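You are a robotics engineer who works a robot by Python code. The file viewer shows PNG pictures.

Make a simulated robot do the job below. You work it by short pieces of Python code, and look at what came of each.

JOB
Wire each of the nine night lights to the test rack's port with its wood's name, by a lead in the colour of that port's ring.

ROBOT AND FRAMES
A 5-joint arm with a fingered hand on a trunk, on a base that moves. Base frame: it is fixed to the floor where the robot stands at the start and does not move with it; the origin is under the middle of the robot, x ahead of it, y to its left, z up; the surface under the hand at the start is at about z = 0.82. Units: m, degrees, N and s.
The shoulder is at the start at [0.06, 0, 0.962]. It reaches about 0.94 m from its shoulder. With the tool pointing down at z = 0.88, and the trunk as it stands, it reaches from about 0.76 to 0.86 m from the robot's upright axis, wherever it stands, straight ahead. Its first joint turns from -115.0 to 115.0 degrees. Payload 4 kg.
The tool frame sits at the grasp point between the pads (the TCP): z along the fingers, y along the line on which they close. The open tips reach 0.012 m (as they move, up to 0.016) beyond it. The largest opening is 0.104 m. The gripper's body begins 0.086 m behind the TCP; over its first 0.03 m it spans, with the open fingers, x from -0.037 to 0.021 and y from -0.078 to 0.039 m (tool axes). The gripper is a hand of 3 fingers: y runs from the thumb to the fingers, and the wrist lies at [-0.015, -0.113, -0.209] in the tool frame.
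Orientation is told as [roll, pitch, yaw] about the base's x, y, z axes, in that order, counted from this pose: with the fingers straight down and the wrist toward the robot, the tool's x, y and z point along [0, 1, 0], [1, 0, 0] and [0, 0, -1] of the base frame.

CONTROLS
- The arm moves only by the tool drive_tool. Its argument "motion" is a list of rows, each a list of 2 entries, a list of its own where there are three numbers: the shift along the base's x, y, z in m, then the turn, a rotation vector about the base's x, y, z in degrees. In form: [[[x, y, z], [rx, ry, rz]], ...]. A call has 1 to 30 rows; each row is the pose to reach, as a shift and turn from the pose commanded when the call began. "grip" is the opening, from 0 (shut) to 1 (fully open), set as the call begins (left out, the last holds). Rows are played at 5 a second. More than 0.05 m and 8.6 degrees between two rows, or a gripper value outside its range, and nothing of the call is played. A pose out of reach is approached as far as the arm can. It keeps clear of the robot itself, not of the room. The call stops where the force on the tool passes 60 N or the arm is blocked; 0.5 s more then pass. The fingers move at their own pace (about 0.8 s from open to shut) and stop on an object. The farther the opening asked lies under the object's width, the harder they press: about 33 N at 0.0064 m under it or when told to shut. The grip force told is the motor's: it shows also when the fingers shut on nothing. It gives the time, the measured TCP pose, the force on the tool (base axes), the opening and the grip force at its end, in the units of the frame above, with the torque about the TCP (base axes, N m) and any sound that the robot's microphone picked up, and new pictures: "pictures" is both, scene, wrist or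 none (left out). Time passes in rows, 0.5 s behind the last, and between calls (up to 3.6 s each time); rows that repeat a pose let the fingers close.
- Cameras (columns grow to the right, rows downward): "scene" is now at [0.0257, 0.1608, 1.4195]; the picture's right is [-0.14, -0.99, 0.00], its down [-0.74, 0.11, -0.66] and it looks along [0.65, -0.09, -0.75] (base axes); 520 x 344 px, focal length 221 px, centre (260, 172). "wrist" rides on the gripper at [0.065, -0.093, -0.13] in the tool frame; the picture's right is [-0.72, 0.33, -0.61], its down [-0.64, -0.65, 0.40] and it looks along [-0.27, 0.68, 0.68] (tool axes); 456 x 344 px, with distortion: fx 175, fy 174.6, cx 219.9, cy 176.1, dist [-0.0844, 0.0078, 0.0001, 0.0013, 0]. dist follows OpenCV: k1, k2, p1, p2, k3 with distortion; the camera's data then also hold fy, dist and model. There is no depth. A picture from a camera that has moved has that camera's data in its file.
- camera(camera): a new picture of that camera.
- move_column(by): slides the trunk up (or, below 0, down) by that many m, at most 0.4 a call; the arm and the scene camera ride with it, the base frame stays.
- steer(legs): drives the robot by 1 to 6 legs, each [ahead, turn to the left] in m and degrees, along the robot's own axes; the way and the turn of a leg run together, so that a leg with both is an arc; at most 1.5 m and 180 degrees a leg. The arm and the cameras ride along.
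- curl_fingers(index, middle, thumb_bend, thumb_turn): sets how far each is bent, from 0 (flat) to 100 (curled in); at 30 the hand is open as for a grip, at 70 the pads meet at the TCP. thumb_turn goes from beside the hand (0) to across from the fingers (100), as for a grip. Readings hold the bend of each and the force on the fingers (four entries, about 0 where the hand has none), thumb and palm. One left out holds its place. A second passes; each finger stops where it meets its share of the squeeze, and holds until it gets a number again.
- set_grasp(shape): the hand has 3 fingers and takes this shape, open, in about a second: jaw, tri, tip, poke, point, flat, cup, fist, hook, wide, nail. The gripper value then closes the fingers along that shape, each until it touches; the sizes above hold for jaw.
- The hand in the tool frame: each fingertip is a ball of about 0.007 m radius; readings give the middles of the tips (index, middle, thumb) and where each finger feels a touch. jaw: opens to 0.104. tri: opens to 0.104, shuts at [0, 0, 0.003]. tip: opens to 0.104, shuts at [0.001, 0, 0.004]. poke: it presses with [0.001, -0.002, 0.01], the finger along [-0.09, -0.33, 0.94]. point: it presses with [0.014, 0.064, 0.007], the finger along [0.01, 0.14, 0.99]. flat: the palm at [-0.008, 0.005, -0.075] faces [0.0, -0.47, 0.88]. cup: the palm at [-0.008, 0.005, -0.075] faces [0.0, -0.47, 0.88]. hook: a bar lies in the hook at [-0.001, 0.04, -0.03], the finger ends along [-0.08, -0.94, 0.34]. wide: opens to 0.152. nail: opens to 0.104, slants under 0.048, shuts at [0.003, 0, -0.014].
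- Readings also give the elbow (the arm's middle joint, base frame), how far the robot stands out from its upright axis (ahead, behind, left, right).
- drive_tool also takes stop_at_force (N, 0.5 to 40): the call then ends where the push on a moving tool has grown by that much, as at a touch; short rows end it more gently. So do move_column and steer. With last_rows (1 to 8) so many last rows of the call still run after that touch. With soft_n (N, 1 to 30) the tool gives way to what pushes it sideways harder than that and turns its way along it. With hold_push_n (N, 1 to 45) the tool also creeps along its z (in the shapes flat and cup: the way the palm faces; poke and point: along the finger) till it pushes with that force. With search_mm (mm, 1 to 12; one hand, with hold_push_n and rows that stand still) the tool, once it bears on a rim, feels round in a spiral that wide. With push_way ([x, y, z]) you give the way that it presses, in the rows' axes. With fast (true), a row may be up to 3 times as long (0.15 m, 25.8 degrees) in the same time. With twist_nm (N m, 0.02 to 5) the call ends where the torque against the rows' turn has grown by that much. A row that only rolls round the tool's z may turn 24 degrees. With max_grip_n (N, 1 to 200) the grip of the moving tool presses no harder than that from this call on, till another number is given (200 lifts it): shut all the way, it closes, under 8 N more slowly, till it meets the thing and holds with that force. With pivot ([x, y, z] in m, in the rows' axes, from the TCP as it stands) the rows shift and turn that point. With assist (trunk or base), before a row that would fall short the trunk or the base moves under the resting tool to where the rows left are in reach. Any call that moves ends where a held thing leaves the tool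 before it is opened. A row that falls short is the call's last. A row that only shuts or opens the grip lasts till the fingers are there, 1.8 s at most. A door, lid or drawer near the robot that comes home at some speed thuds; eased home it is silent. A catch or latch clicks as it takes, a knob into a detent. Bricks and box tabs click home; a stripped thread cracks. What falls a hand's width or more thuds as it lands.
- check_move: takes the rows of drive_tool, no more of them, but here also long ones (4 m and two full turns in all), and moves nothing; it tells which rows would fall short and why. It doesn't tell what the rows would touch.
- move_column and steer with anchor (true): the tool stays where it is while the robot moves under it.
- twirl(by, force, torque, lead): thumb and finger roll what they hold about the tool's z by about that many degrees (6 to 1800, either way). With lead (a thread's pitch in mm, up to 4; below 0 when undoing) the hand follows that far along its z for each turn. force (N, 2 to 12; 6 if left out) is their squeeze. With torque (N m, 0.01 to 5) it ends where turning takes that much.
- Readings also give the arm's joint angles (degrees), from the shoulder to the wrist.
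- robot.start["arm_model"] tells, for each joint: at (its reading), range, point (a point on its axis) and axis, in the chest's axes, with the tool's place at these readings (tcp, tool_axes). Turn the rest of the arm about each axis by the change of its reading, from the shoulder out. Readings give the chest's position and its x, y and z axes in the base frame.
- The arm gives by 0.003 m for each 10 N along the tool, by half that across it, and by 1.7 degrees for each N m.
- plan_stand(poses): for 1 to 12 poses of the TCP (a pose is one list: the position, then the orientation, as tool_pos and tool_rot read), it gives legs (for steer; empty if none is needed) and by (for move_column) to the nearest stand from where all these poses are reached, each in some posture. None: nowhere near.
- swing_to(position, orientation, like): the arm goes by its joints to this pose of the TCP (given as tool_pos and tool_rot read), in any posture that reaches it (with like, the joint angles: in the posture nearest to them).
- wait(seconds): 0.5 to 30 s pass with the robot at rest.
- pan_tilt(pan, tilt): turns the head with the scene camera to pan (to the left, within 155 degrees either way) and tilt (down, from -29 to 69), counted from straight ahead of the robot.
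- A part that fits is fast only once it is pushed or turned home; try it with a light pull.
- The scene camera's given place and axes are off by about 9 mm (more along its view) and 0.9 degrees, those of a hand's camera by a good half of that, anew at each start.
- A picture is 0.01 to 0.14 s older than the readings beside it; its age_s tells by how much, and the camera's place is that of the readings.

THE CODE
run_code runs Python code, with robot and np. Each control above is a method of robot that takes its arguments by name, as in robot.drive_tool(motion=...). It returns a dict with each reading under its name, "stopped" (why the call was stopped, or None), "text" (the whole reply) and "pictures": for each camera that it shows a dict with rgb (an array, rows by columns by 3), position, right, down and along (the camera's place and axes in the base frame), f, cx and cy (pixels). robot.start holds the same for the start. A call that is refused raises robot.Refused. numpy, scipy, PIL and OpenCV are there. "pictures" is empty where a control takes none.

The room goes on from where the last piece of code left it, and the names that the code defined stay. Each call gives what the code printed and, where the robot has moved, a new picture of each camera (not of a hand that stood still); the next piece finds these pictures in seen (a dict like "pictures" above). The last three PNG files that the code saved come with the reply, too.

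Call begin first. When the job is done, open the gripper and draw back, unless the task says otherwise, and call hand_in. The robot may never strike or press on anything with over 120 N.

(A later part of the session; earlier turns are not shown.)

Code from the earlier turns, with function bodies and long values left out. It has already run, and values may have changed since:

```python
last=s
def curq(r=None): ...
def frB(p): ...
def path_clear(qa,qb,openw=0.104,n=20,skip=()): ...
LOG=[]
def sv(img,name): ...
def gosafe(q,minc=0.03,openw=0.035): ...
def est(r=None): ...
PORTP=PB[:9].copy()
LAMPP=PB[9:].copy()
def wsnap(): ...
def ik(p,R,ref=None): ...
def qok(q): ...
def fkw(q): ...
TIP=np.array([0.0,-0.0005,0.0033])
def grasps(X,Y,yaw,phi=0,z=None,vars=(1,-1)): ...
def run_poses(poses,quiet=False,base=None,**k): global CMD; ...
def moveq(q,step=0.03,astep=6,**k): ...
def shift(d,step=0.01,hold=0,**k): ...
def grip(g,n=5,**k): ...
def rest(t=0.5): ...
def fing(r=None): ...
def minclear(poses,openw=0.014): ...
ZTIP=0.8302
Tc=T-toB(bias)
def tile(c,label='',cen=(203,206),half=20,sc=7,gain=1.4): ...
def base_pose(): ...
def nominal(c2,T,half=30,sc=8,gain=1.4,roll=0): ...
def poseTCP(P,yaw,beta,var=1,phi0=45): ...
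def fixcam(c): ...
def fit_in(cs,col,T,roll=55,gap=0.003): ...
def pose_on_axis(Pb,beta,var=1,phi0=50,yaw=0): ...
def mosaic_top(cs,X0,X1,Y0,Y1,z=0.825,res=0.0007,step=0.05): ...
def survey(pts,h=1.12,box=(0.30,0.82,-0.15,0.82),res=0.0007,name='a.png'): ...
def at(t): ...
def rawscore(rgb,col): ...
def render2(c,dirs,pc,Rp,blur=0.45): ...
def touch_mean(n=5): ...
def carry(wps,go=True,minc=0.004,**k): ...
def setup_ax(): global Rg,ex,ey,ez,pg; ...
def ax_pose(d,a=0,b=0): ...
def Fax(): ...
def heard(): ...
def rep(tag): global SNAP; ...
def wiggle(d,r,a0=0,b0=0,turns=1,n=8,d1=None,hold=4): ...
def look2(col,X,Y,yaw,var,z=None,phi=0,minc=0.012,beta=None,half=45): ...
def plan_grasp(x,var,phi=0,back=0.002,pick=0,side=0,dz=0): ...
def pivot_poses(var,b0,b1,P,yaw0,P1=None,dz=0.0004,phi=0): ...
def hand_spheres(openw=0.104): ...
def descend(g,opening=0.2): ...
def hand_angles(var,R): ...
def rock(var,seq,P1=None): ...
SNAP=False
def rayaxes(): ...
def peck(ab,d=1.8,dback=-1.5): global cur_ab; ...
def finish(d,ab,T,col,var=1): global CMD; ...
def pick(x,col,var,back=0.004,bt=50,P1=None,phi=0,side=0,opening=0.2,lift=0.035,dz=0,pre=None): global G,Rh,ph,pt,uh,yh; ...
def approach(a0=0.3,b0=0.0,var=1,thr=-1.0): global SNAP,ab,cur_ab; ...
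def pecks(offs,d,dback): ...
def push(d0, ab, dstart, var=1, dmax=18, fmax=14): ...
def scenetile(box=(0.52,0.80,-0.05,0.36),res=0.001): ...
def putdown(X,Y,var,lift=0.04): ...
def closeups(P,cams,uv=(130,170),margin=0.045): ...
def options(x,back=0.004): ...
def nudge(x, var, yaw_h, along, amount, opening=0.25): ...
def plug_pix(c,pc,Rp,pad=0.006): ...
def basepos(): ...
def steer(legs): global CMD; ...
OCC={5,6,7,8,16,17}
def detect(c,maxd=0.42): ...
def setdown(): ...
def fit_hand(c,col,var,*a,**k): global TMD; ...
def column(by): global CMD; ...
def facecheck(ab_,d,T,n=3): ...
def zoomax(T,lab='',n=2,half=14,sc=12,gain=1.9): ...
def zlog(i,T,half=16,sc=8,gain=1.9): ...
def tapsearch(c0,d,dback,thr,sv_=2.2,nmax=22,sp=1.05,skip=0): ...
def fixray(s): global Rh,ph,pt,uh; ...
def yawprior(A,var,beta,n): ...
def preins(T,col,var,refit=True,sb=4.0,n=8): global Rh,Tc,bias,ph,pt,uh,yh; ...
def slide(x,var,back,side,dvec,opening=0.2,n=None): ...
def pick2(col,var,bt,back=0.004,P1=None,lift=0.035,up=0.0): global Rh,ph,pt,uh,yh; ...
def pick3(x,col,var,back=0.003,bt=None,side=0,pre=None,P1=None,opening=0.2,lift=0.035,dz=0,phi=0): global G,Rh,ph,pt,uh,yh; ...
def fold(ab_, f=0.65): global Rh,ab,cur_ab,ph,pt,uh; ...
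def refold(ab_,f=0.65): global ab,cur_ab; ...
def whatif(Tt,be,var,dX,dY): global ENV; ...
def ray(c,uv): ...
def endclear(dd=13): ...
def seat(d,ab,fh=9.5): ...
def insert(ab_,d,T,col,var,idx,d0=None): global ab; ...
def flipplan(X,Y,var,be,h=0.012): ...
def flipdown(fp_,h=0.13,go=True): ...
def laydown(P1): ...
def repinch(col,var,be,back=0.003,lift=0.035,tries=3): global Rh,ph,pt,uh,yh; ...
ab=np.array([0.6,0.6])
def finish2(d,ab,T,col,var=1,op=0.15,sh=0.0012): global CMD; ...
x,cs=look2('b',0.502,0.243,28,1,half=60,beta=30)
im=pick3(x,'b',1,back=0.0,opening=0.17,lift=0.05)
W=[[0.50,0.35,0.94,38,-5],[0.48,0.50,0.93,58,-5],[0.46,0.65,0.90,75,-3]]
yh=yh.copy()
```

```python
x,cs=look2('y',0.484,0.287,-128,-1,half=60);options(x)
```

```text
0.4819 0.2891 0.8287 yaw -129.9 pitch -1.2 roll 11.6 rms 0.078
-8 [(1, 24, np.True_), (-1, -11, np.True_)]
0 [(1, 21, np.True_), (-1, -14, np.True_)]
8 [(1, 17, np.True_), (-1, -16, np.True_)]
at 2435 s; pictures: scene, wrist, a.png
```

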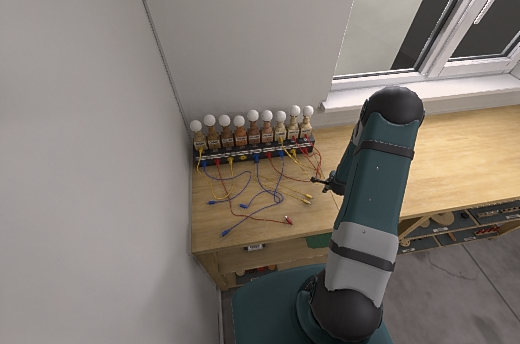

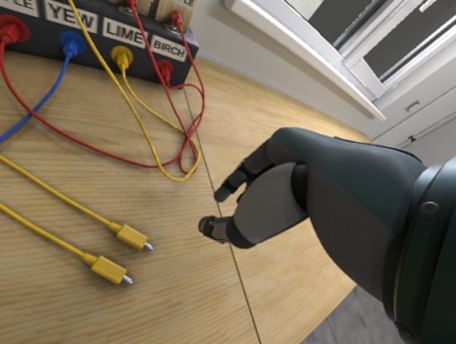

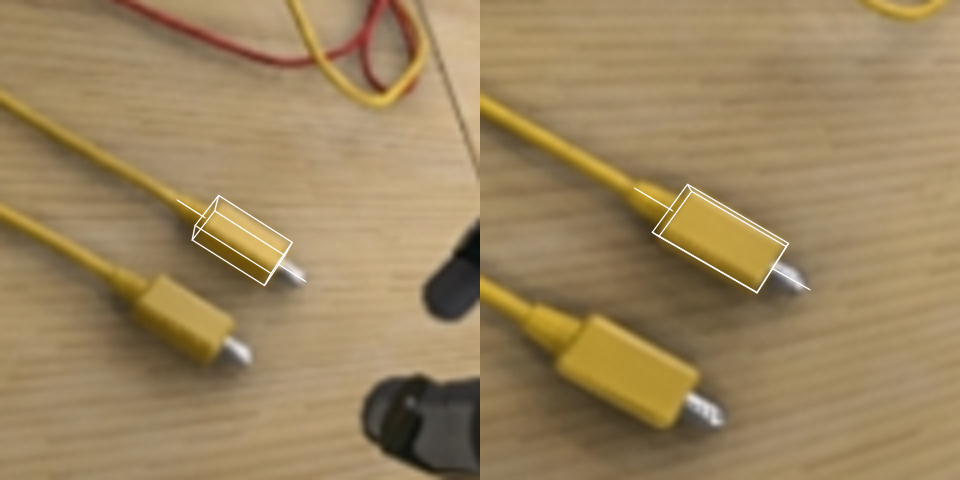

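```python
im=pick3(x,'y',-1,back=0.003,bt=50,P1=(0.497,0.275),opening=0.16,side=0.0008,up=0.0);sv(im,'a.png')
```

```text
grasp beta -14.3 [ 22.6  56.3 123.8 -39.4  23. ] {'table': 0.002, 'left': 0.331, 'back': 0.392, 'rack': 0.225, 'lamps': 0.258, 'sill': 0.397}
t 2439.4 pos [0.5468, 0.1402, 0.8323] rot [14.4, 0.1, -56.5] F [0.8, 1.3, 1.0] w 0.0164 gf 0.1 q [ 22.7  56.8 123.3 -39.3  22.9] stopped stopped in row 9: the force on the tool changed by as much as was asked; the commanded pose now lies on the row's line, as far along as the tool got
tips at [0.4846 0.2903 0.8282] target 0.4845 0.2909
  w 0.0164 gf 0.1 ff [0.0, 0.1, 0.1, 0.0, 1.0, 0.0] tips [0.0003, 0.0145, 0.0045] [0.0002, -0.0154, 0.0032] touch [None, None, [-0.0064, -0.0182, 0.0106]] F [0.4 1.5 1. ] 
  w 0.0164 gf 0.1 ff [0.0, 0.1, 0.0, 0.0, 0.0, 0.1] tips [0.0003, 0.0145, 0.0045] [0.0002, -0.0154, 0.0032] touch None F [-1.2  0.4 -0.1] 
  w 0.0096 gf 5.0 ff [4.5, 0.1, 0.0, 0.1, 4.5, 0.1] tips [0.0009, 0.0096, 0.0034] [-0.0002, -0.0128, 0.0027] touch [[0.0006, 0.0048, 0.0048], None, [-0.0005, -0.0076, 0.0031]] F [ 0.  -0.7  0.8] 
yaw -60.9 {'table': -0.0, 'left': 0.325, 'back': 0.376, 'rack': 0.209, 'lamps': 0.244, 'sill': 0.39} [ 17.2  66.2 124.4 -69.7 -63.2]
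  w 0.0031 gf 5.0 ff [3.4, 0.1, 0.0, 0.0, 3.3, 0.0] tips [0.0008, 0.007, 0.0038] [-0.0001, -0.0095, 0.0023] touch [[0.0008, 0.0059, 0.0042], None, [-0.0005, -0.0061, 0.0035]] F [ 1.3 -0.5  0. ] 
touch mm [[2.9, 5.8, 3.8], [1.8, -6.0, 3.2]]
  w 0.0025 gf 11.8 ff [10.6, 0.1, 0.0, 0.0, 10.4, 0.0] tips [0.0027, 0.0071, 0.0042] [0.0026, -0.0083, 0.0021] touch [[0.003, 0.0057, 0.0037], None, [0.0027, -0.0064, 0.0035]] F [ 0.4 -0.5 -0.5] 
in hand: back 2.1 y -0.1 down 3.5 beta 52.5 yaw -1.9 roll -4.1 rms 0.198 pin tip [-11.6  -0.8  25.3]
plug [  0.5085   0.2536   0.8585 -62.8466  -2.3143]
at 2454 s; pictures: scene, wrist, a.png
```

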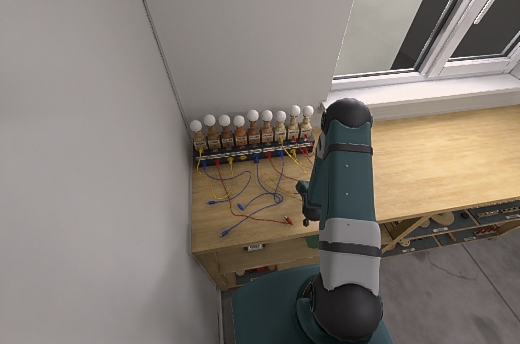

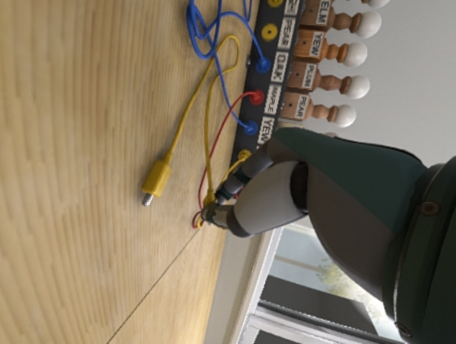

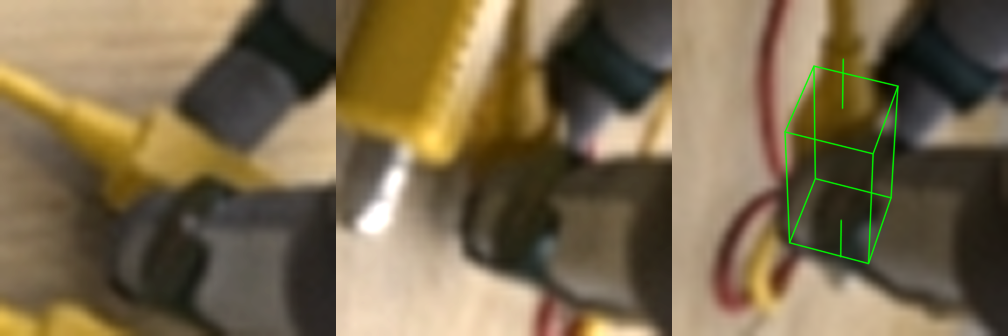

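```python
T=PORTP[3]
W=[[0.55,0.31,0.93,-50,-3],[0.62,0.47,0.95,-20,0],[T[0]-0.06,T[1],0.89,0,0],[T[0]-0.028,T[1],T[2]+0.002,0,0]]
pl=carry(W,stop=2.3,quiet=True,minc=0.002);print(last['stopped']);fing();rest()
yh=np.array([0.003,0,0.002,49,-1,0.]);im=preins(T,'y',-1);sv(np.hstack([tile(LOG[-1],cen=(200,205),half=34,sc=8,gain=1.5),im]),'a.png')
```

```text
38 rows; end q [ -12.7   64.    90.   -13.  -112.3] {'table': 0.02, 'left': 0.173, 'back': 0.213, 'rack': 0.046, 'lamps': 0.085, 'sill': 0.399}
None
  w 0.0014 gf 11.9 ff [10.1, 0.1, 0.0, 0.0, 10.1, 0.0] tips [0.0022, 0.0072, 0.0049] [0.0013, -0.0086, 0.0016] touch [[0.0018, 0.0061, 0.0044], None, [0.001, -0.0059, 0.0038]] F [ 0.2 -0.3  0.3] 
touch mm [[3.6, 5.2, 3.9], [2.2, -6.3, 3.0]]
pnp [11, 12, 13] shift mm [-0.5816 -0.0785  0.003 ] deg [ 0.012  -0.0048 -0.0036] res px 0.07
yaw prior 0.5
in hand: back 3.0 y -0.8 down 3.5 beta 47.2 yaw 1.6 roll -0.6 rms 0.168 pin tip [-14.1  -0.2  24.7]
tip-target mm [-27.4   2.2   2.8] axis [0.994 0.104 0.027]
at 2476 s; pictures: scene, wrist, a.png
```

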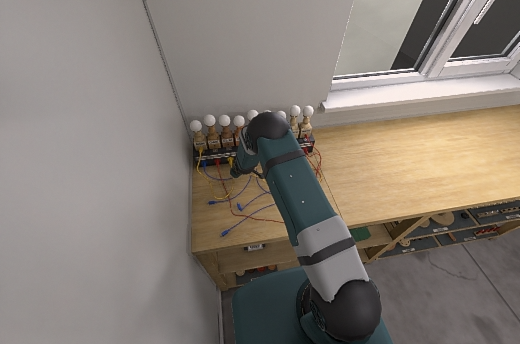

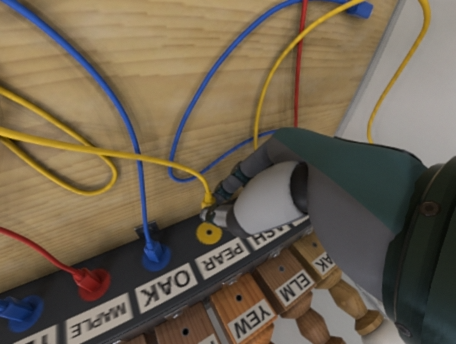

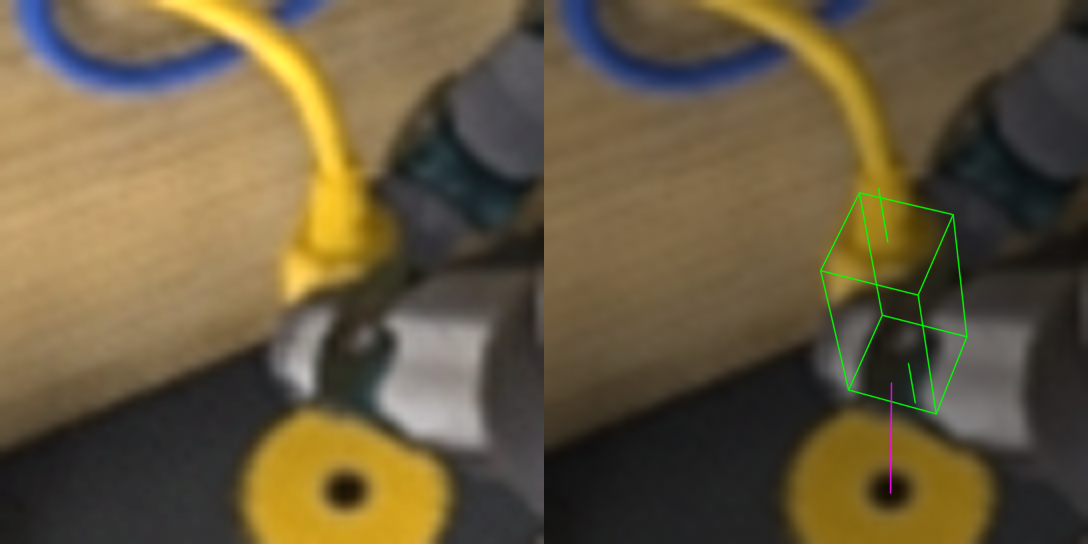

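```python
setup_ax();fold((2.2,1.0))
pl=carry([[Tc[0]-0.02,Tc[1],Tc[2],0,0]],quiet=True,minc=0.001,stop=3)
d,im=approach(0.0,0.0,-1);sv(im,'a.png');print(d);fing()
F=pecks([(1.8,0),(-1.8,0),(0,1.8),(0,-1.8)],d+0.3,d-3)
```

```text
axis turned 3.3 deg
2 rows; end q [ -12.6   64.9   86.3   -8.1 -108.8] {'table': 0.019, 'left': 0.17, 'back': 0.206, 'rack': 0.039, 'lamps': 0.079, 'sill': 0.46}
d-3.0 F [0.1 0.1 0. ] at [-2.3 -0.3 -1.2] gf 12.1 idx [4.3 5.6 4.4] th [ 3.  -8.4  2.7]  
d-1.5 F [-0.3 -0.   0.1] at [-1.9  0.1 -0.9] gf 11.8 idx [4.3 5.6 4.4] th [ 3.  -8.4  2.7]  
d0.0 F [ 0.2 -0.1 -0.6] at [0.6 0.3 0.3] gf 11.8 idx [3.  6.5 3.7] th [ 4.  -9.3  2.9]  
d1.0 F [ 0.  -0.6 -0.1] at [0.9 0.2 0.4] gf 11.8 idx [3.  6.5 3.7] th [ 3.  -8.7  2.7]  
d2.0 F [-0.6 -0.2  0.1] at [ 1.3 -0.4  0.5] gf 11.6 idx [3.  6.5 3.7] th [ 2.1 -8.2  3.3]  
d3.0 F [-2.4 -0.3 -0. ] at [ 1.7 -0.5  0.5] gf 11.6 idx [3.  6.5 3.7] th [ 1.8 -8.2  2.1]  
3
  w 0.0024 gf 11.6 ff [11.9, 0.1, 0.0, 0.0, 12.1, 0.1] tips [0.003, 0.0065, 0.0037] [0.0018, -0.0082, 0.0021] touch [[0.0026, 0.0052, 0.0041], None, [0.0028, -0.0067, 0.0033]] F [-3.6  0.5  0.5] 
peck (1.8, 0) F [-2.6  0.3 -0.2] at [2.1 1.6 0.1] gf 12.0 idx [2.4 7.  4.1] th [ 0.4 -7.9  1.6]  
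peck (-1.8, 0) F [-2.5  0.2 -0. ] at [ 2.8 -1.9 -0. ] gf 12.0 idx [2.4 7.  4.1] th [ 2.6 -8.1  2.9]  
peck (0, 1.8) F [-2.2  0.3 -0.4] at [ 2.9 -0.1  1.5] gf 12.1 idx [3.2 5.9 3.4] th [ 1.6 -9.3  3.2]  
peck (0, -1.8) F [-0.1  0.  -0.6] at [ 4.4 -0.6 -1.8] gf 11.5 idx [3.2 5.9 3.4] th [ 2.4 -9.   2.9]
at 2500 s; pictures: scene, wrist, a.png
```

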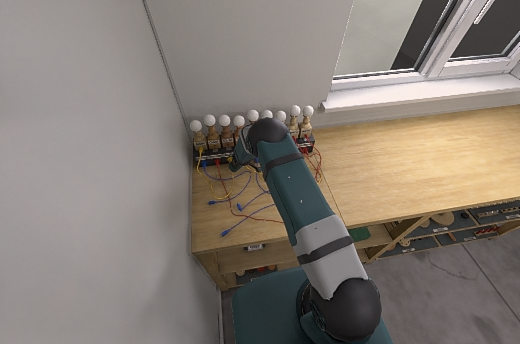

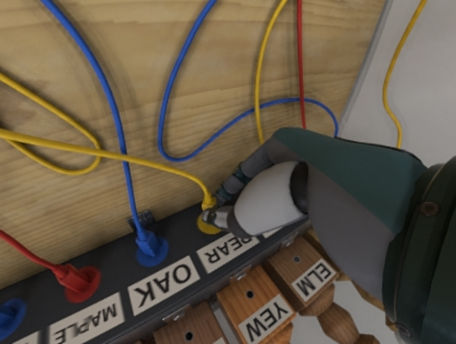

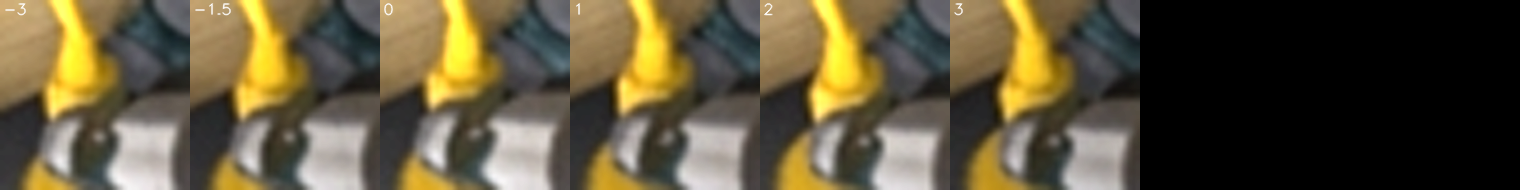

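```python
def insert2(ab_,d,T,col,var,idx,d0=None):
    global ab
    ab=np.array(ab_,float);F=peck(ab,d=d,dback=d-3.5);rep('p')
    if F[0]<-2.9: print('NOT IN MOUTH');return
    d,im=push(d-2.0 if d0 is None else d0,ab,d,var,fmax=12);sv(im,'a.png');print(d,SNAP)
    if SNAP:
        d=seat(d,ab);im=finish2(d,ab,T,col,var,op=0.15 if T[2]>0.9 else 0.2,sh=0.0012 if T[2]>0.9 else 0);sv(im,'b.png');OCC.add(idx)
    return d
dd=insert2((0.0,-2.4),3.3,T,'y',-1,3,d0=1.8)
```

```text
p F [-0.8  0.2 -0.2] at [ 2.8  0.3 -2.3] gf 12.5 idx [2.9 8.  4.9] th [ 2.4 -9.   2.9]  
d4.3 F [-2.1 -0.8  0.1] at [ 4.1 -0.8 -3.1] gf 13.1 idx [2.9 6.8 4.8] th [ 2.1 -8.3  2.7]  
d5.3 F [-3.5 -1.  -0.3] at [ 5.4 -0.6 -2.9] gf 13.0 idx [2.9 6.8 4.8] th [ 1.1 -7.6  2.8]  
d6.3 F [-3.2 -1.2  0.1] at [ 5.6 -0.2 -3.3] gf 12.9 idx [2.9 6.8 4.8] th [ 1.  -9.   3.5]  
d7.3 F [-4.7 -0.4 -0. ] at [ 6.4  0.4 -3. ] gf 18.3 idx [1.6 7.  4.1] th [ 1.3 -7.3  2.9]  
d8.3 F [-4.8 -1.3  0.3] at [ 6.4  0.5 -2.6] gf 18.2 idx [2.4 7.  3.8] th [ 0.5 -8.   1.7]  
d9.3 F [-5.1 -0.9 -0.3] at [ 7.1  0.2 -1.4] gf 24.3 idx [0.8 6.7 4.2] th [ 0.5 -8.   1.7]  
d10.3 F [-5.8 -0.5 -0.1] at [ 8.4  0.3 -1.4] gf 24.3 idx [0.8 6.7 4.2] th [ 0.5 -8.   1.7]  
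d11.3 F [-4.4  0.1 -0.3] at [ 9.5  0.3 -1.4] gf 31.6 idx [1.2 6.8 3.6] th [ 1.2 -8.3  1.4]  
d12.3 F [-7.3 -1.5  0.7] at [10.3 -0.  -2. ] gf 31.0 idx [2.  6.5 4.2] th [ 0.4 -8.3  1.6]  
d13.3 F [-4.9 -1.2  0.3] at [11.1 -0.1 -2.1] gf 31.6 idx [2.  6.5 4.2] th [ 0.4 -8.3  1.6] heard: snap 
13.3 True
seat 14.0 F [-6.3 -0.7  0.1] at [11.4  0.2 -1.6] gf 30.7 idx [2.  6.5 4.2] th [ 0.4 -8.7  1.6]  
seat 14.7 F [-6.8 -0.1  0.5] at [11.4  0.2 -1.6] gf 31.3 idx [2.  6.5 4.2] th [ 0.4 -8.7  1.6]  
seat 15.4 F [-7.1  0.2  0.8] at [12.7  0.9 -0.9] gf 31.0 idx [2.  6.5 4.2] th [ 2.4 -7.6  1.7]  
seat 16.1 F [-8.   0.4  0.8] at [12.9  0.6 -1.7] gf 30.9 idx [2.  6.5 4.2] th [ 2.4 -7.6  1.7]  
pull 10.6 F [ 2.3  0.1 -0. ] at [12.3 -0.3 -2.4] gf 30.6 idx [0.8 6.6 4.1] th [ 1.7 -7.6  2.6]  
neutral F [-0.8 -0.6  0.4] at [11.8 -1.  -1.3] gf 12.5 idx [7.1 4.7 4.8] th [-2.9 -8.   1.7]  
  w 0.0208 gf 0.0 ff [0.0, 0.0, 0.1, 0.0, 0.1, 0.1] tips [-0.0001, 0.0171, 0.0046] [-0.0003, -0.0187, 0.0035] touch None F [ 0.2 -0.5  0.2] 
  w 0.0208 gf 0.1 ff [0.0, 0.0, 0.0, 0.1, 0.1, 0.1] tips [-0.0001, 0.0171, 0.0046] [-0.0003, -0.0187, 0.0035] touch None F [-0.9  0.2  0.6] 
seated: gap -1.4 mm  dY -0.0 dZ -0.7 yaw 0.2 pitch -3.7 roll -55.5 rms 0.149
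at 2558 s; pictures: scene, wrist, a.png, b.png
```

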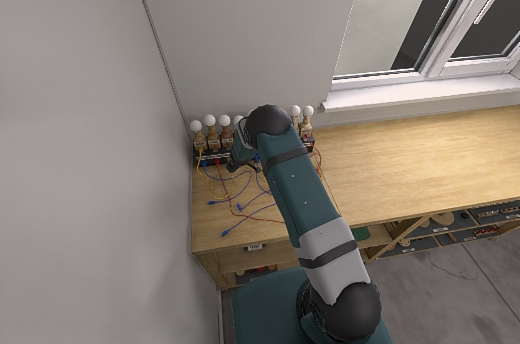

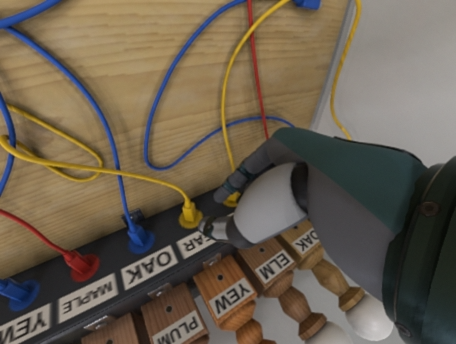

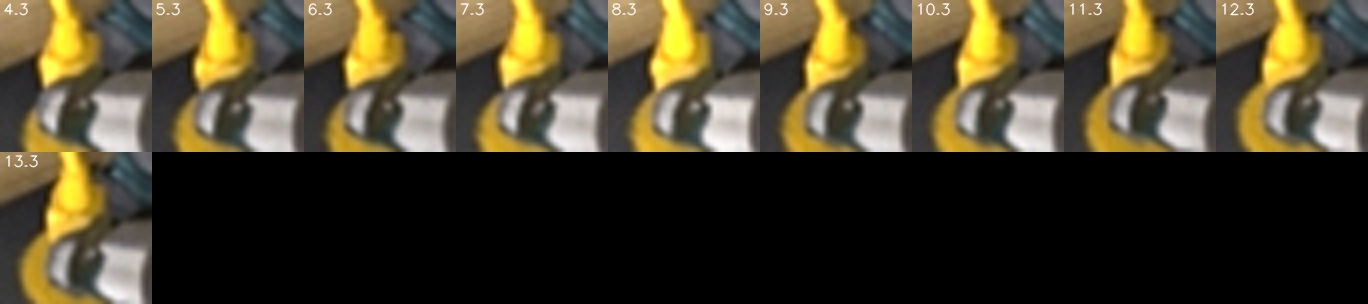

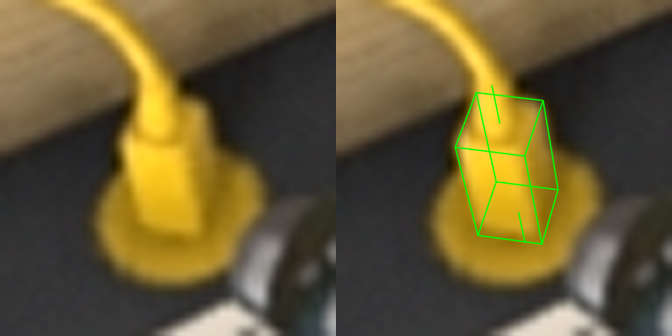

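```python
shift([-0.04,0,0.08],step=0.02,quiet=True)
x,cs=look2('b',0.486,0.586,62,1,half=60,beta=40);options(x)
```

```text
0.4836 0.6019 0.8289 yaw 13.5 pitch -1.1 roll 1.7 rms 0.213
-8 []
0 []
8 []
at 2565 s; pictures: scene, wrist, a.png
```

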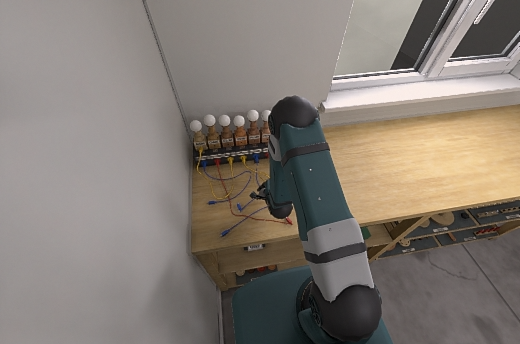

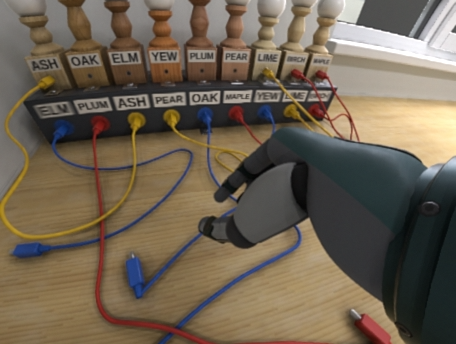

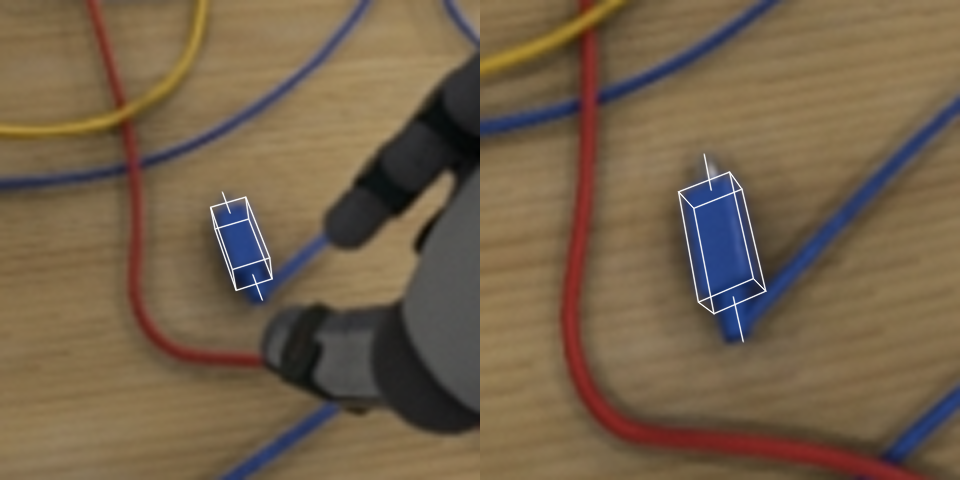

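```python
def sweep(pts,yaw_h,var,ball='thumb',dz=0.0008,force=4):
    off=np.array([0,-0.009,0]) if ball=='thumb' else np.array([0,0.008,0]) if ball=='index' else np.zeros(3)
    g=[g for g in grasps(pts[0][0],pts[0][1],yaw_h,0,z=ZTIP,vars=(var,)) if g['ok']][0];R=g['R'];print('beta %.0f'%g['beta'])
    def pose(P,h):
        p=frB([P[0],P[1],ZTIP+h])-R@(TIP+off);q=ik(p,R);assert qok(q),q
        for i in range(3):
            p_,R_=fkw(q);p=p+(frB([P[0],P[1],ZTIP+h])-(p_+R_@(TIP+off)));q=ik(p,R)
        return fkw(q)
    path=[]
    for a_,b_ in zip(pts[:-1],pts[1:]):
        n=int(np.linalg.norm(np.subtract(b_,a_))/0.003)+1;path+=[pose(np.add(a_,np.subtract(b_,a_)*t),dz-0.001) for t in np.arange(1,n+1)/n]
    print(minclear(path))
    qh=ik(*pose(pts[0],0.03))
    if min(path_clear(curq(),qh,0.02).values())>0.012: moveq(qh,quiet=True,grip=0.02,max_grip_n=4)
    else: gosafe(qh,minc=0.015,openw=0.022)
    grip(0.02,n=3,quiet=True,max_grip_n=4)
    run_poses([pose(pts[0],h) for h in (0.022,0.015,0.01,0.006,0.003,0.001,dz-0.001)],stop_at_force=2.5,quiet=True)
    p,R_=est();z=(p+R_@TIP)[2];print('tips z %.4f'%z)
    if z<ZTIP+0.003: run_poses(path,stop_at_force=force,quiet=True);rest()
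    else: print('STOPPED HIGH')
    d_=np.subtract(pts[-2],pts[-1]);e_=np.add(pts[-1],0.003*d_/np.linalg.norm(d_)) if z<ZTIP+0.003 else pts[0]
    run_poses([pose(e_,h) for h in (0.002,0.008,0.02,0.032)],quiet=True);grip(0.2,n=3,quiet=True)
def turnpts(x,yaw1,n=5,cb=0.010,r=0.022):
    y0=x[3];y1=np.radians(yaw1);s=np.sign(y1-y0);C=x[:2]-cb*np.array([np.cos(y0),np.sin(y0)])
    f=lambda y,l:C+r*np.array([np.cos(y),np.sin(y)])-s*l*np.array([-np.sin(y),np.cos(y)])
    return [f(y0,0.0175)]+[f(y,0.013) for y in np.linspace(y0,y1,n)]
pts=turnpts(x,72);print(np.round(pts,3))
sweep(pts,98,1)
x,cs=look2('b',0.478,0.61,70,1,half=60,beta=35);options(x)
```

```text
[[0.499 0.588]
 [0.498 0.592]
 [0.499 0.598]
 [0.499 0.605]
 [0.497 0.611]
 [0.493 0.616]]
beta 6
{'table': 0.002, 'left': 0.136, 'back': 0.359, 'rack': 0.192, 'lamps': 0.225, 'sill': 0.555}
tips z 0.8295
0.4781 0.6218 0.8270 yaw 42.1 pitch -0.7 roll 4.1 rms 0.096
-8 []
0 []
8 []
at 2580 s; pictures: scene, wrist, a.png
```

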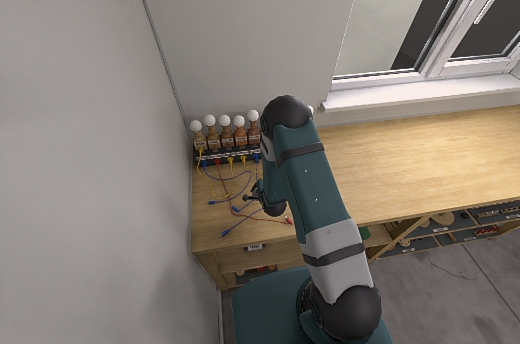

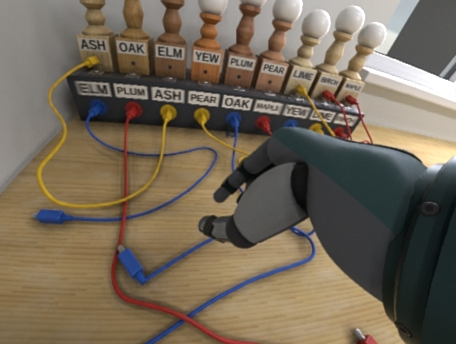

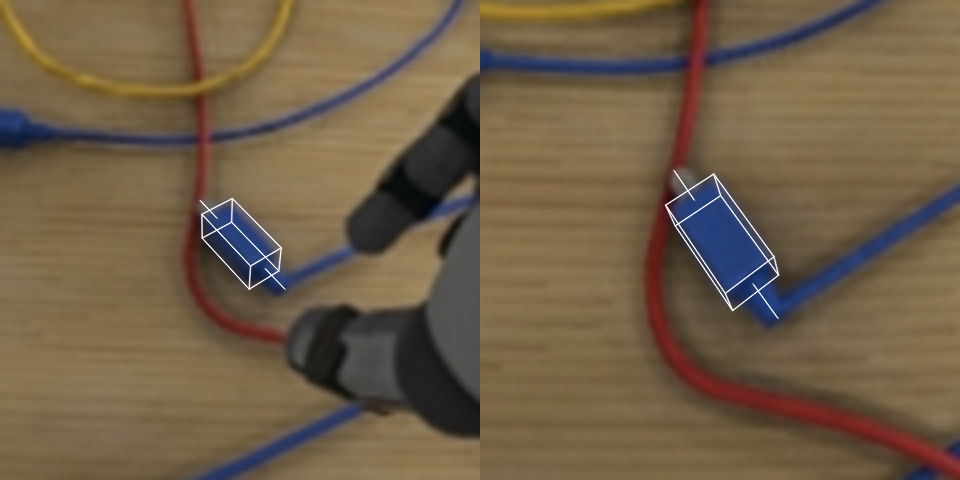

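```python
def turnby(x,var,yaw_h,bt,P1=None,opening=0.18,back=0.001,side=0):
    x2=x.copy();x2[3]=np.radians(yaw_h);g=plan_grasp(x2,var,back=back,side=side);z=descend(g,opening)
    if z>ZTIP+0.003: print('STOPPED HIGH');shift([0,0,0.03],quiet=True);return None
    p,R=base_pose();run_poses([(p+[0,0,0.0008],R)]*2,quiet=True)
    grip(0.0,n=7,max_grip_n=4,quiet=True);fing();t0=tile(wsnap(),cen=(210,208),half=30,sc=6,gain=1.2)
    p,R=base_pose();rock(var,[bt],P1=None if P1 is None else frB([P1[0],P1[1],(p+R@TIP)[2]]))
    t1=tile(wsnap(),cen=(210,208),half=30,sc=6,gain=1.2)
    grip(0.2,n=5,quiet=True);shift([0,0,0.035],quiet=True);return np.hstack([t0,t1])
for yw in (60,62,64,66): print(yw,[(g['var'],round(g['beta']),g['ok']) for g in grasps(x[0],x[1],yw,0,z=ZTIP)])
im=turnby(x,1,62,8,P1=(0.487,0.603))
if im is not None: sv(im,'b.png')
x,cs=look2('b',0.487,0.604,80,1,half=60,beta=20);options(x)
```

```text
60 [(1, 56, np.True_)]
62 [(1, 51, np.True_)]
64 [(1, 46, np.True_)]
66 [(1, 42, np.True_)]
grasp beta 50.3 [-16.8  71.4 125.  -75.7  63.5] {'table': 0.002, 'left': 0.169, 'back': 0.406, 'rack': 0.238, 'lamps': 0.273, 'sill': 0.582}
t 2584.7 pos [0.6347, 0.4566, 0.8312] rot [50.3, 0.1, -44.7] F [-0.3, -0.9, 2.2] w 0.0188 gf 0.0 q [-16.8  71.3 124.7 -75.2  63.5] stopped stopped in row 9: the force on the tool changed by as much as was asked; the commanded pose now lies on the row's line, as far along as the tool got
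tips at [0.4792 0.6212 0.8293] target 0.4776 0.6209
  w 0.0188 gf 0.0 ff [0.0, 0.1, 0.1, 0.1, 0.0, 0.0] tips [0.0011, 0.0157, 0.0042] [0.0009, -0.0171, 0.003] touch None F [-0.  -0.9  2.2] 
  w 0.0069 gf 3.3 ff [4.0, 0.0, 0.0, 0.0, 4.4, 0.0] tips [0.0008, 0.0106, 0.0036] [0.0002, -0.0114, 0.0037] touch [[0.0009, 0.0059, 0.0045], None, [-0.0008, -0.0073, 0.0027]] F [-0.2  0.4  0.2] 
yaw 96.8 {'table': 0.002, 'left': 0.148, 'back': 0.38, 'rack': 0.213, 'lamps': 0.246, 'sill': 0.568} [-16.5  56.  121.3 -35.   13.2]
  w 0.0072 gf 3.1 ff [3.8, 0.1, 0.0, 0.2, 3.9, 0.1] tips [0.0008, 0.0106, 0.0036] [0.0002, -0.0114, 0.0037] touch [[0.001, 0.0057, 0.0048], None, [0.0003, -0.0064, 0.003]] F [-1.2  0.1  0.6] 
0.4862 0.6040 0.8255 yaw 89.6 pitch 5.0 roll 0.5 rms 0.092
-8 [(1, 16, np.True_), (-1, -16, np.True_)]
0 [(1, 14, np.True_), (-1, -20, np.True_)]
8 [(1, 11, np.True_), (-1, -23, np.True_)]
at 2596 s; pictures: scene, wrist, b.png, a.png
```

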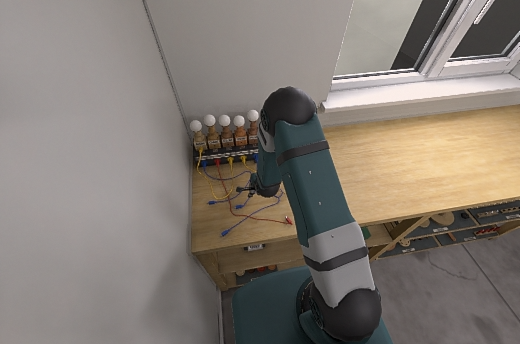

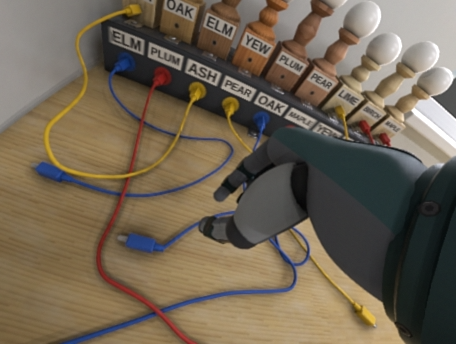

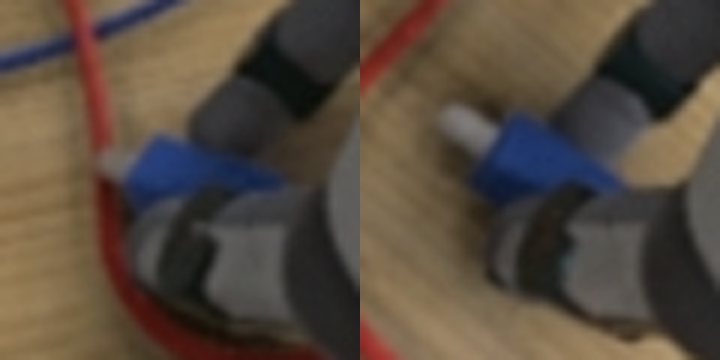

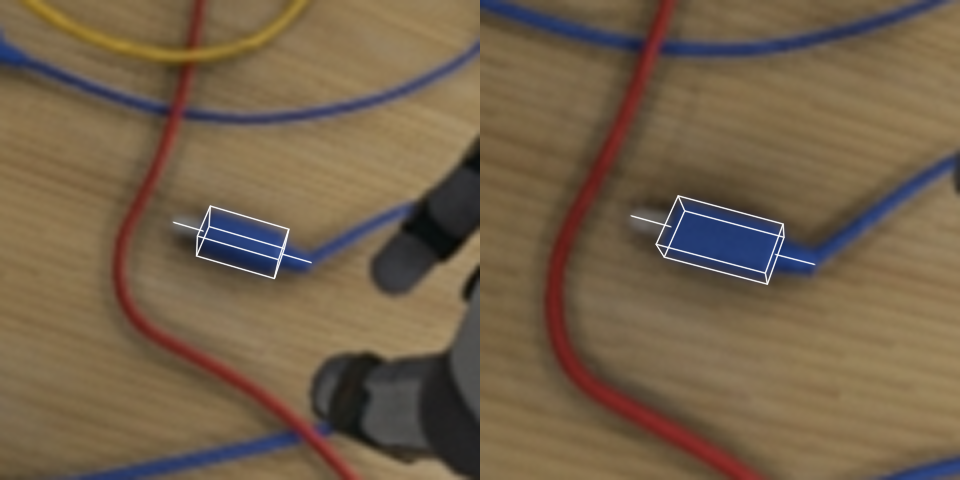

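```python
im=pick3(x,'b',1,back=0.003,bt=48,up=0.0002);sv(im,'b.png')
T=LAMPP[3];t=np.array(last['fingertips'])
if last['grip_force']>10 and abs(t[0,0]-t[2,0])<0.004:
    W=[[0.54,0.60,0.94,45,3],[0.64,0.555,0.98,12,0],[T[0]-0.06,T[1],0.94,0,0],[T[0]-0.035,T[1],T[2]+0.004,0,0]]
    pl=carry(W,stop=2.3,quiet=True,minc=0.002);print(last['stopped']);fing();rest()
    im=preins(T,'b',1);sv(im,'a.png');setup_ax();fold((1.4,1.8));endclear()
```

```text
grasp beta 13.2 [-15.7  56.6 122.4 -38.   21.4] {'table': 0.002, 'left': 0.152, 'back': 0.379, 'rack': 0.212, 'lamps': 0.246, 'sill': 0.567}
t 2600.2 pos [0.6382, 0.4376, 0.8331] rot [13.2, 0.1, -17.0] F [0.4, -0.2, -1.0] w 0.022 gf 0.1 q [-15.7  56.8 121.9 -37.6  21.4] stopped stopped in row 9: the force on the tool changed by as much as was asked; the commanded pose now lies on the row's line, as far along as the tool got
tips at [0.4874 0.6017 0.8295] target 0.4861 0.601
  w 0.022 gf 0.1 ff [0.1, 0.0, 0.0, 0.1, 0.1, 0.1] tips [-0.0006, 0.0179, 0.0038] [0.0003, -0.0193, 0.0031] touch None F [ 0.4 -0.1 -1. ] 
  w 0.0225 gf 0.0 ff [0.0, 0.0, 0.0, 0.1, 0.0, 0.0] tips [0.0003, 0.0182, 0.0037] [0.0003, -0.0193, 0.0031] touch None F [-0.5  0.   0.4] 
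  w 0.0086 gf 5.1 ff [4.7, 0.0, 0.1, 0.0, 4.8, 0.1] tips [0.0014, 0.0098, 0.0042] [0.0002, -0.0148, 0.0028] touch [[0.0004, 0.0045, 0.0039], None, [0.0002, -0.0079, 0.0029]] F [-0.4  0.6  0. ] 
yaw 60.5 {'table': 0.002, 'left': 0.153, 'back': 0.38, 'rack': 0.213, 'lamps': 0.247, 'sill': 0.559} [-14.3  69.9 125.1 -72.6  61.6]
  w 0.0086 gf 5.0 ff [5.1, 0.0, 0.1, 0.0, 4.9, 0.1] tips [0.0014, 0.0098, 0.0042] [0.0003, -0.0139, 0.0024] touch [[0.001, 0.0039, 0.0039], None, [0.0013, -0.008, 0.0029]] F [-0.6  0.6  2.1] 
touch mm [[1.7, 4.7, 3.8], [1.6, -7.2, 3.0]]
  w 0.0086 gf 12.4 ff [11.5, 0.1, 0.0, 0.0, 11.5, 0.0] tips [0.0014, 0.0092, 0.0036] [0.0021, -0.0123, 0.0025] touch [[0.0016, 0.0043, 0.0036], None, [0.0021, -0.0067, 0.0028]] F [ 0.3  0.2 -0.1] 
in hand: back 3.6 y -1.2 down 1.0 beta 39.9 yaw 4.7 roll 1.1 rms 0.163 pin tip [20.7 -3.  21.1]
plug [ 0.4986  0.6265  0.8689 65.172   8.1659]
30 rows; end q [ -6.8  56.4  88.    7.9 129. ] {'table': 0.044, 'left': 0.188, 'back': 0.188, 'rack': 0.027, 'lamps': 0.054, 'sill': 0.408}
None
  w 0.0083 gf 12.1 ff [11.0, 0.0, 0.1, 0.1, 10.8, 0.0] tips [0.0014, 0.0092, 0.0036] [0.0015, -0.0127, 0.0018] touch [[0.0018, 0.0046, 0.0046], None, [0.0026, -0.0073, 0.003]] F [-0.3 -0.1  0.2] 
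touch mm [[1.9, 5.1, 4.0], [2.1, -6.8, 3.2]]
pnp [10, 11, 12, 13, 14] shift mm [ 0.4794 -0.6546 -1.3977] deg [0.028  0.0095 0.0064] res px 0.18
yaw prior 3.75
in hand: back 3.0 y -1.1 down 1.7 beta 46.3 yaw 3.9 roll -0.8 rms 0.052 pin tip [17.7 -2.7 23.2]
tip-target mm [-36.7   1.3   0.4] axis [ 0.994  0.08  -0.081]
axis turned 3.1 deg
camera [0.724 0.498 1.086] gap to lamp front 29.2 index [0.7622 0.5429 0.9153] [0.7497 0.5249 0.9161] {'table': 82.4, 'left': 236.2, 'back': 138.9, 'rack': 3.2, 'lamps': 4.5, 'sill': 389.9}
at 2629 s; pictures: scene, wrist, b.png, a.png
```

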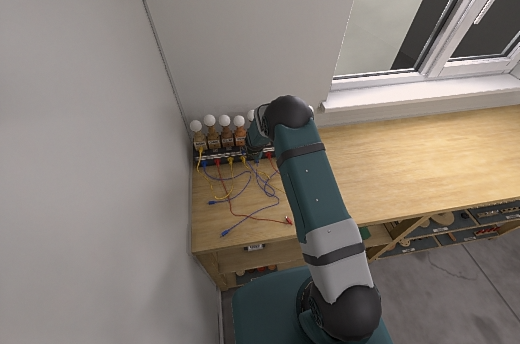

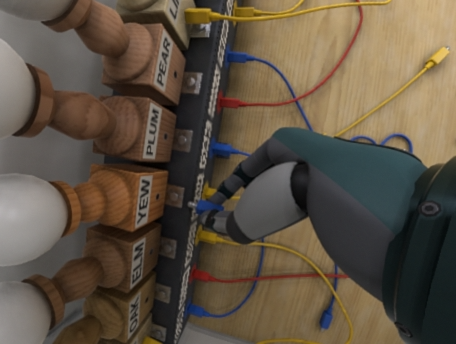

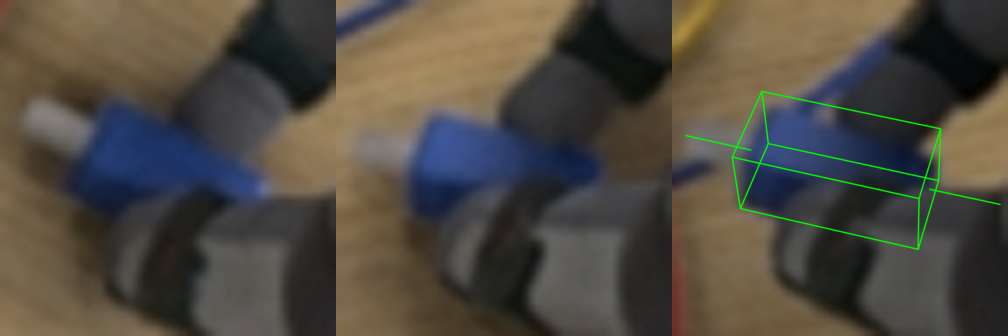

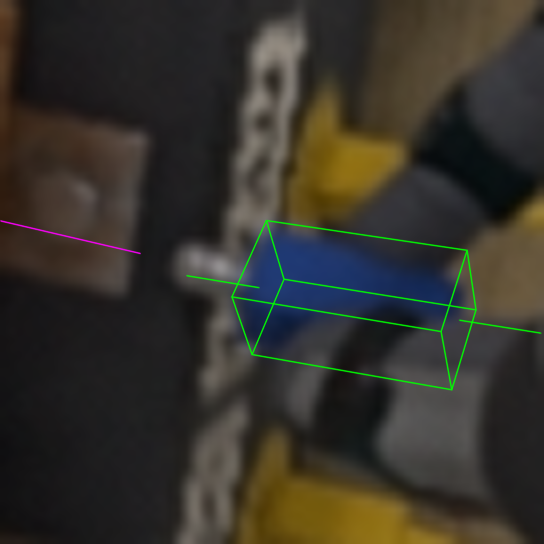

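```python
pl=carry([[Tc[0]-0.02,Tc[1],Tc[2]+0.001,0,0]],quiet=True,minc=0.001,stop=3)
d,im=approach(-0.4,0.8,1);sv(im,'a.png');print(d);fing()
F=pecks([(1.6,0),(-1.6,0),(0,1.6),(0,-1.6)],d+0.3,d-3)
```

```text
2 rows; end q [ -6.9  58.5  85.2   6.7 133.6] {'table': 0.083, 'left': 0.237, 'back': 0.172, 'rack': 0.011, 'lamps': 0.037, 'sill': 0.405}
d-3.0 F [ 0.1  0.5 -0.1] at [-3.4  0.1  1.7] gf 12.1 idx [1.4 9.2 3.6] th [  1.5 -12.7   1.8]  
d-1.5 F [0.2 0.4 0.3] at [-1.7 -0.1  2. ] gf 11.5 idx [1.4 9.2 3.6] th [  1.5 -12.7   1.8]  
d0.0 F [-0.1 -0.1  0.2] at [-0.4  0.3  0.6] gf 12.2 idx [1.4 9.2 3.6] th [  1.5 -12.7   1.8]  
d1.0 F [-0.1  0.2  0.1] at [ 1.3 -0.1  0.2] gf 11.8 idx [1.4 9.2 3.6] th [  1.5 -12.7   1.8]  
d2.0 F [-0.3  0.   0.4] at [ 1.8 -0.6  0.1] gf 12.1 idx [1.7 7.4 4.6] th [  1.4 -12.9   3.2]  
d3.0 F [-1.9  0.3  1. ] at [ 1.9 -0.2  0.3] gf 12.3 idx [1.7 7.4 4.6] th [  1.4 -12.9   3.2]  
3
  w 0.007 gf 12.3 ff [11.1, 0.1, 0.0, 0.0, 10.5, 0.1] tips [0.0017, 0.0074, 0.0046] [0.0014, -0.0129, 0.0032] touch [[0.0018, 0.004, 0.0037], None, [0.002, -0.0074, 0.0027]] F [-2.   0.8 -0.5] 
peck (1.6, 0) F [-2.2  0.2  0.7] at [1.5 1.1 1.4] gf 11.6 idx [1.6 8.6 4. ] th [  1.4 -12.9   3.2]  
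peck (-1.6, 0) F [-4.5  0.2  0.2] at [ 1.1 -1.2  0.6] gf 12.4 idx [1.6 8.6 4. ] th [  1.4 -12.9   3.2]  
peck (0, 1.6) F [-1.5 -0.9  0. ] at [2.4 0.1 2.4] gf 11.6 idx [0.9 7.8 4. ] th [  1.4 -12.9   3.2]  
peck (0, -1.6) F [-1.3  0.3  0.7] at [ 2.4  0.1 -1.3] gf 11.7 idx [0.9 8.8 4.4] th [  0.3 -13.2   2.4]
at 2649 s; pictures: scene, wrist, a.png
```

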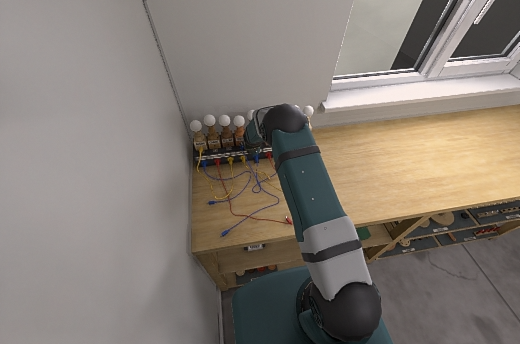

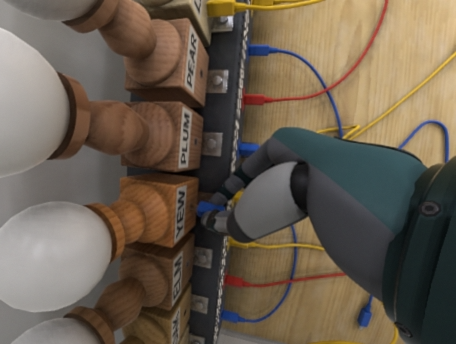

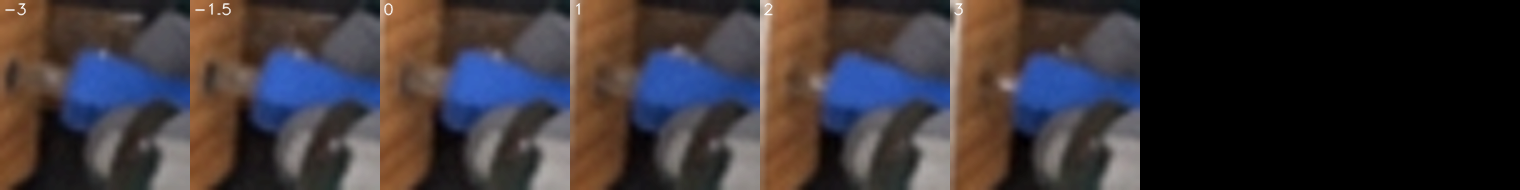

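```python
dd=insert2((0.2,1.7),3.2,T,'b',1,12,d0=1.2)
```

```text
p F [-1.3  0.3  0.4] at [2.2 0.8 1.6] gf 12.2 idx [0.9 8.8 4.4] th [  0.3 -13.2   2.4]  
d4.2 F [-2.8  0.2  0.4] at [3.3 1.6 1.4] gf 12.6 idx [0.9 8.8 4.4] th [ -0.3 -11.8   1.9]  
d5.2 F [-3.4 -0.5  0.5] at [3.4 1.5 1.7] gf 12.6 idx [0.9 8.8 4.4] th [  0.7 -13.7   3.4]  
d6.2 F [-4.8  0.4  0.6] at [3.6 0.6 1.7] gf 18.5 idx [2.  9.  4.1] th [  0.8 -12.1   2.5]  
d7.2 F [-6.   0.5  0.7] at [3.6 0.6 1.5] gf 17.9 idx [2.  9.  4.1] th [  0.8 -12.1   2.5]  
d8.2 F [-5.7 -0.2 -0.9] at [6.  0.  0.9] gf 23.1 idx [1.  8.9 3.8] th [  0.5 -11.2   2.8]  
d9.2 F [-5.3  0.3 -0.8] at [6.4 1.2 0.4] gf 23.4 idx [1.  8.9 3.8] th [ -0.2 -10.9   1.6]  
d10.2 F [-8.2 -0.2 -2. ] at [7.  1.5 0.4] gf 30.8 idx [1.  8.9 3.8] th [ -0.2 -10.9   1.6]  
d11.2 F [-7.8  0.6 -2.4] at [7.2 1.9 0.5] gf 30.9 idx [1.  8.9 3.8] th [ -0.2 -10.9   1.6]  
d12.2 F [-10.1  -1.   -3.5] at [8.4 0.9 0.7] gf 31.0 idx [1.  8.9 3.8] th [  1.5 -11.6   1.7]  
d13.2 F [-9.7  0.1 -2.8] at [9.6 1.6 0.2] gf 31.1 idx [1.1 7.7 4.5] th [ -0.1 -12.3   1.4]  
d14.2 F [-8.1  0.3 -2.4] at [11.2  1.3  0.7] gf 31.2 idx [1.1 7.7 4.5] th [  0.6 -12.5   1.9] heard: snap 
14.2 True
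seat 14.9 F [-9.4 -0.2 -1.8] at [11.1  1.6  0.9] gf 30.7 idx [1.1 7.7 4.5] th [ -0.1 -12.6   2.4]  
seat 15.6 F [-11.2   0.2  -2. ] at [11.3  1.1  1.2] gf 31.2 idx [1.1 7.7 4.5] th [ -0.1 -12.6   2.4]  
pull 8.7 F [ 2.8 -0.2 -0.8] at [10.3  1.4  1.2] gf 30.5 idx [1.1 7.7 4.5] th [  1.3 -12.1   2.2]  
neutral F [ 0.4  1.2 -1.7] at [10.7  1.9  1.3] gf 11.9 idx [1.2 7.2 3.4] th [ -0.8 -13.8   2.6]  
  w 0.0149 gf 0.0 ff [4.2, 0.1, 0.0, 0.1, 0.0, 0.0] tips [0.0013, 0.0114, 0.0034] [0.0005, -0.0171, 0.0028] touch [[-0.0021, 0.0108, 0.0083], None, None] F [-0.4 -1.8  1.6] 
  w 0.0165 gf 0.0 ff [0.1, 0.0, 0.1, 0.0, 0.1, 0.0] tips [0.0001, 0.0145, 0.0046] [0.0004, -0.0165, 0.0029] touch None F [-0.4 -0.8  0.4] 
seated: gap 2.3 mm  dY 0.6 dZ 1.2 yaw -2.1 pitch 4.2 roll 52.0 rms 0.116
at 2709 s; pictures: scene, wrist, a.png, b.png
```

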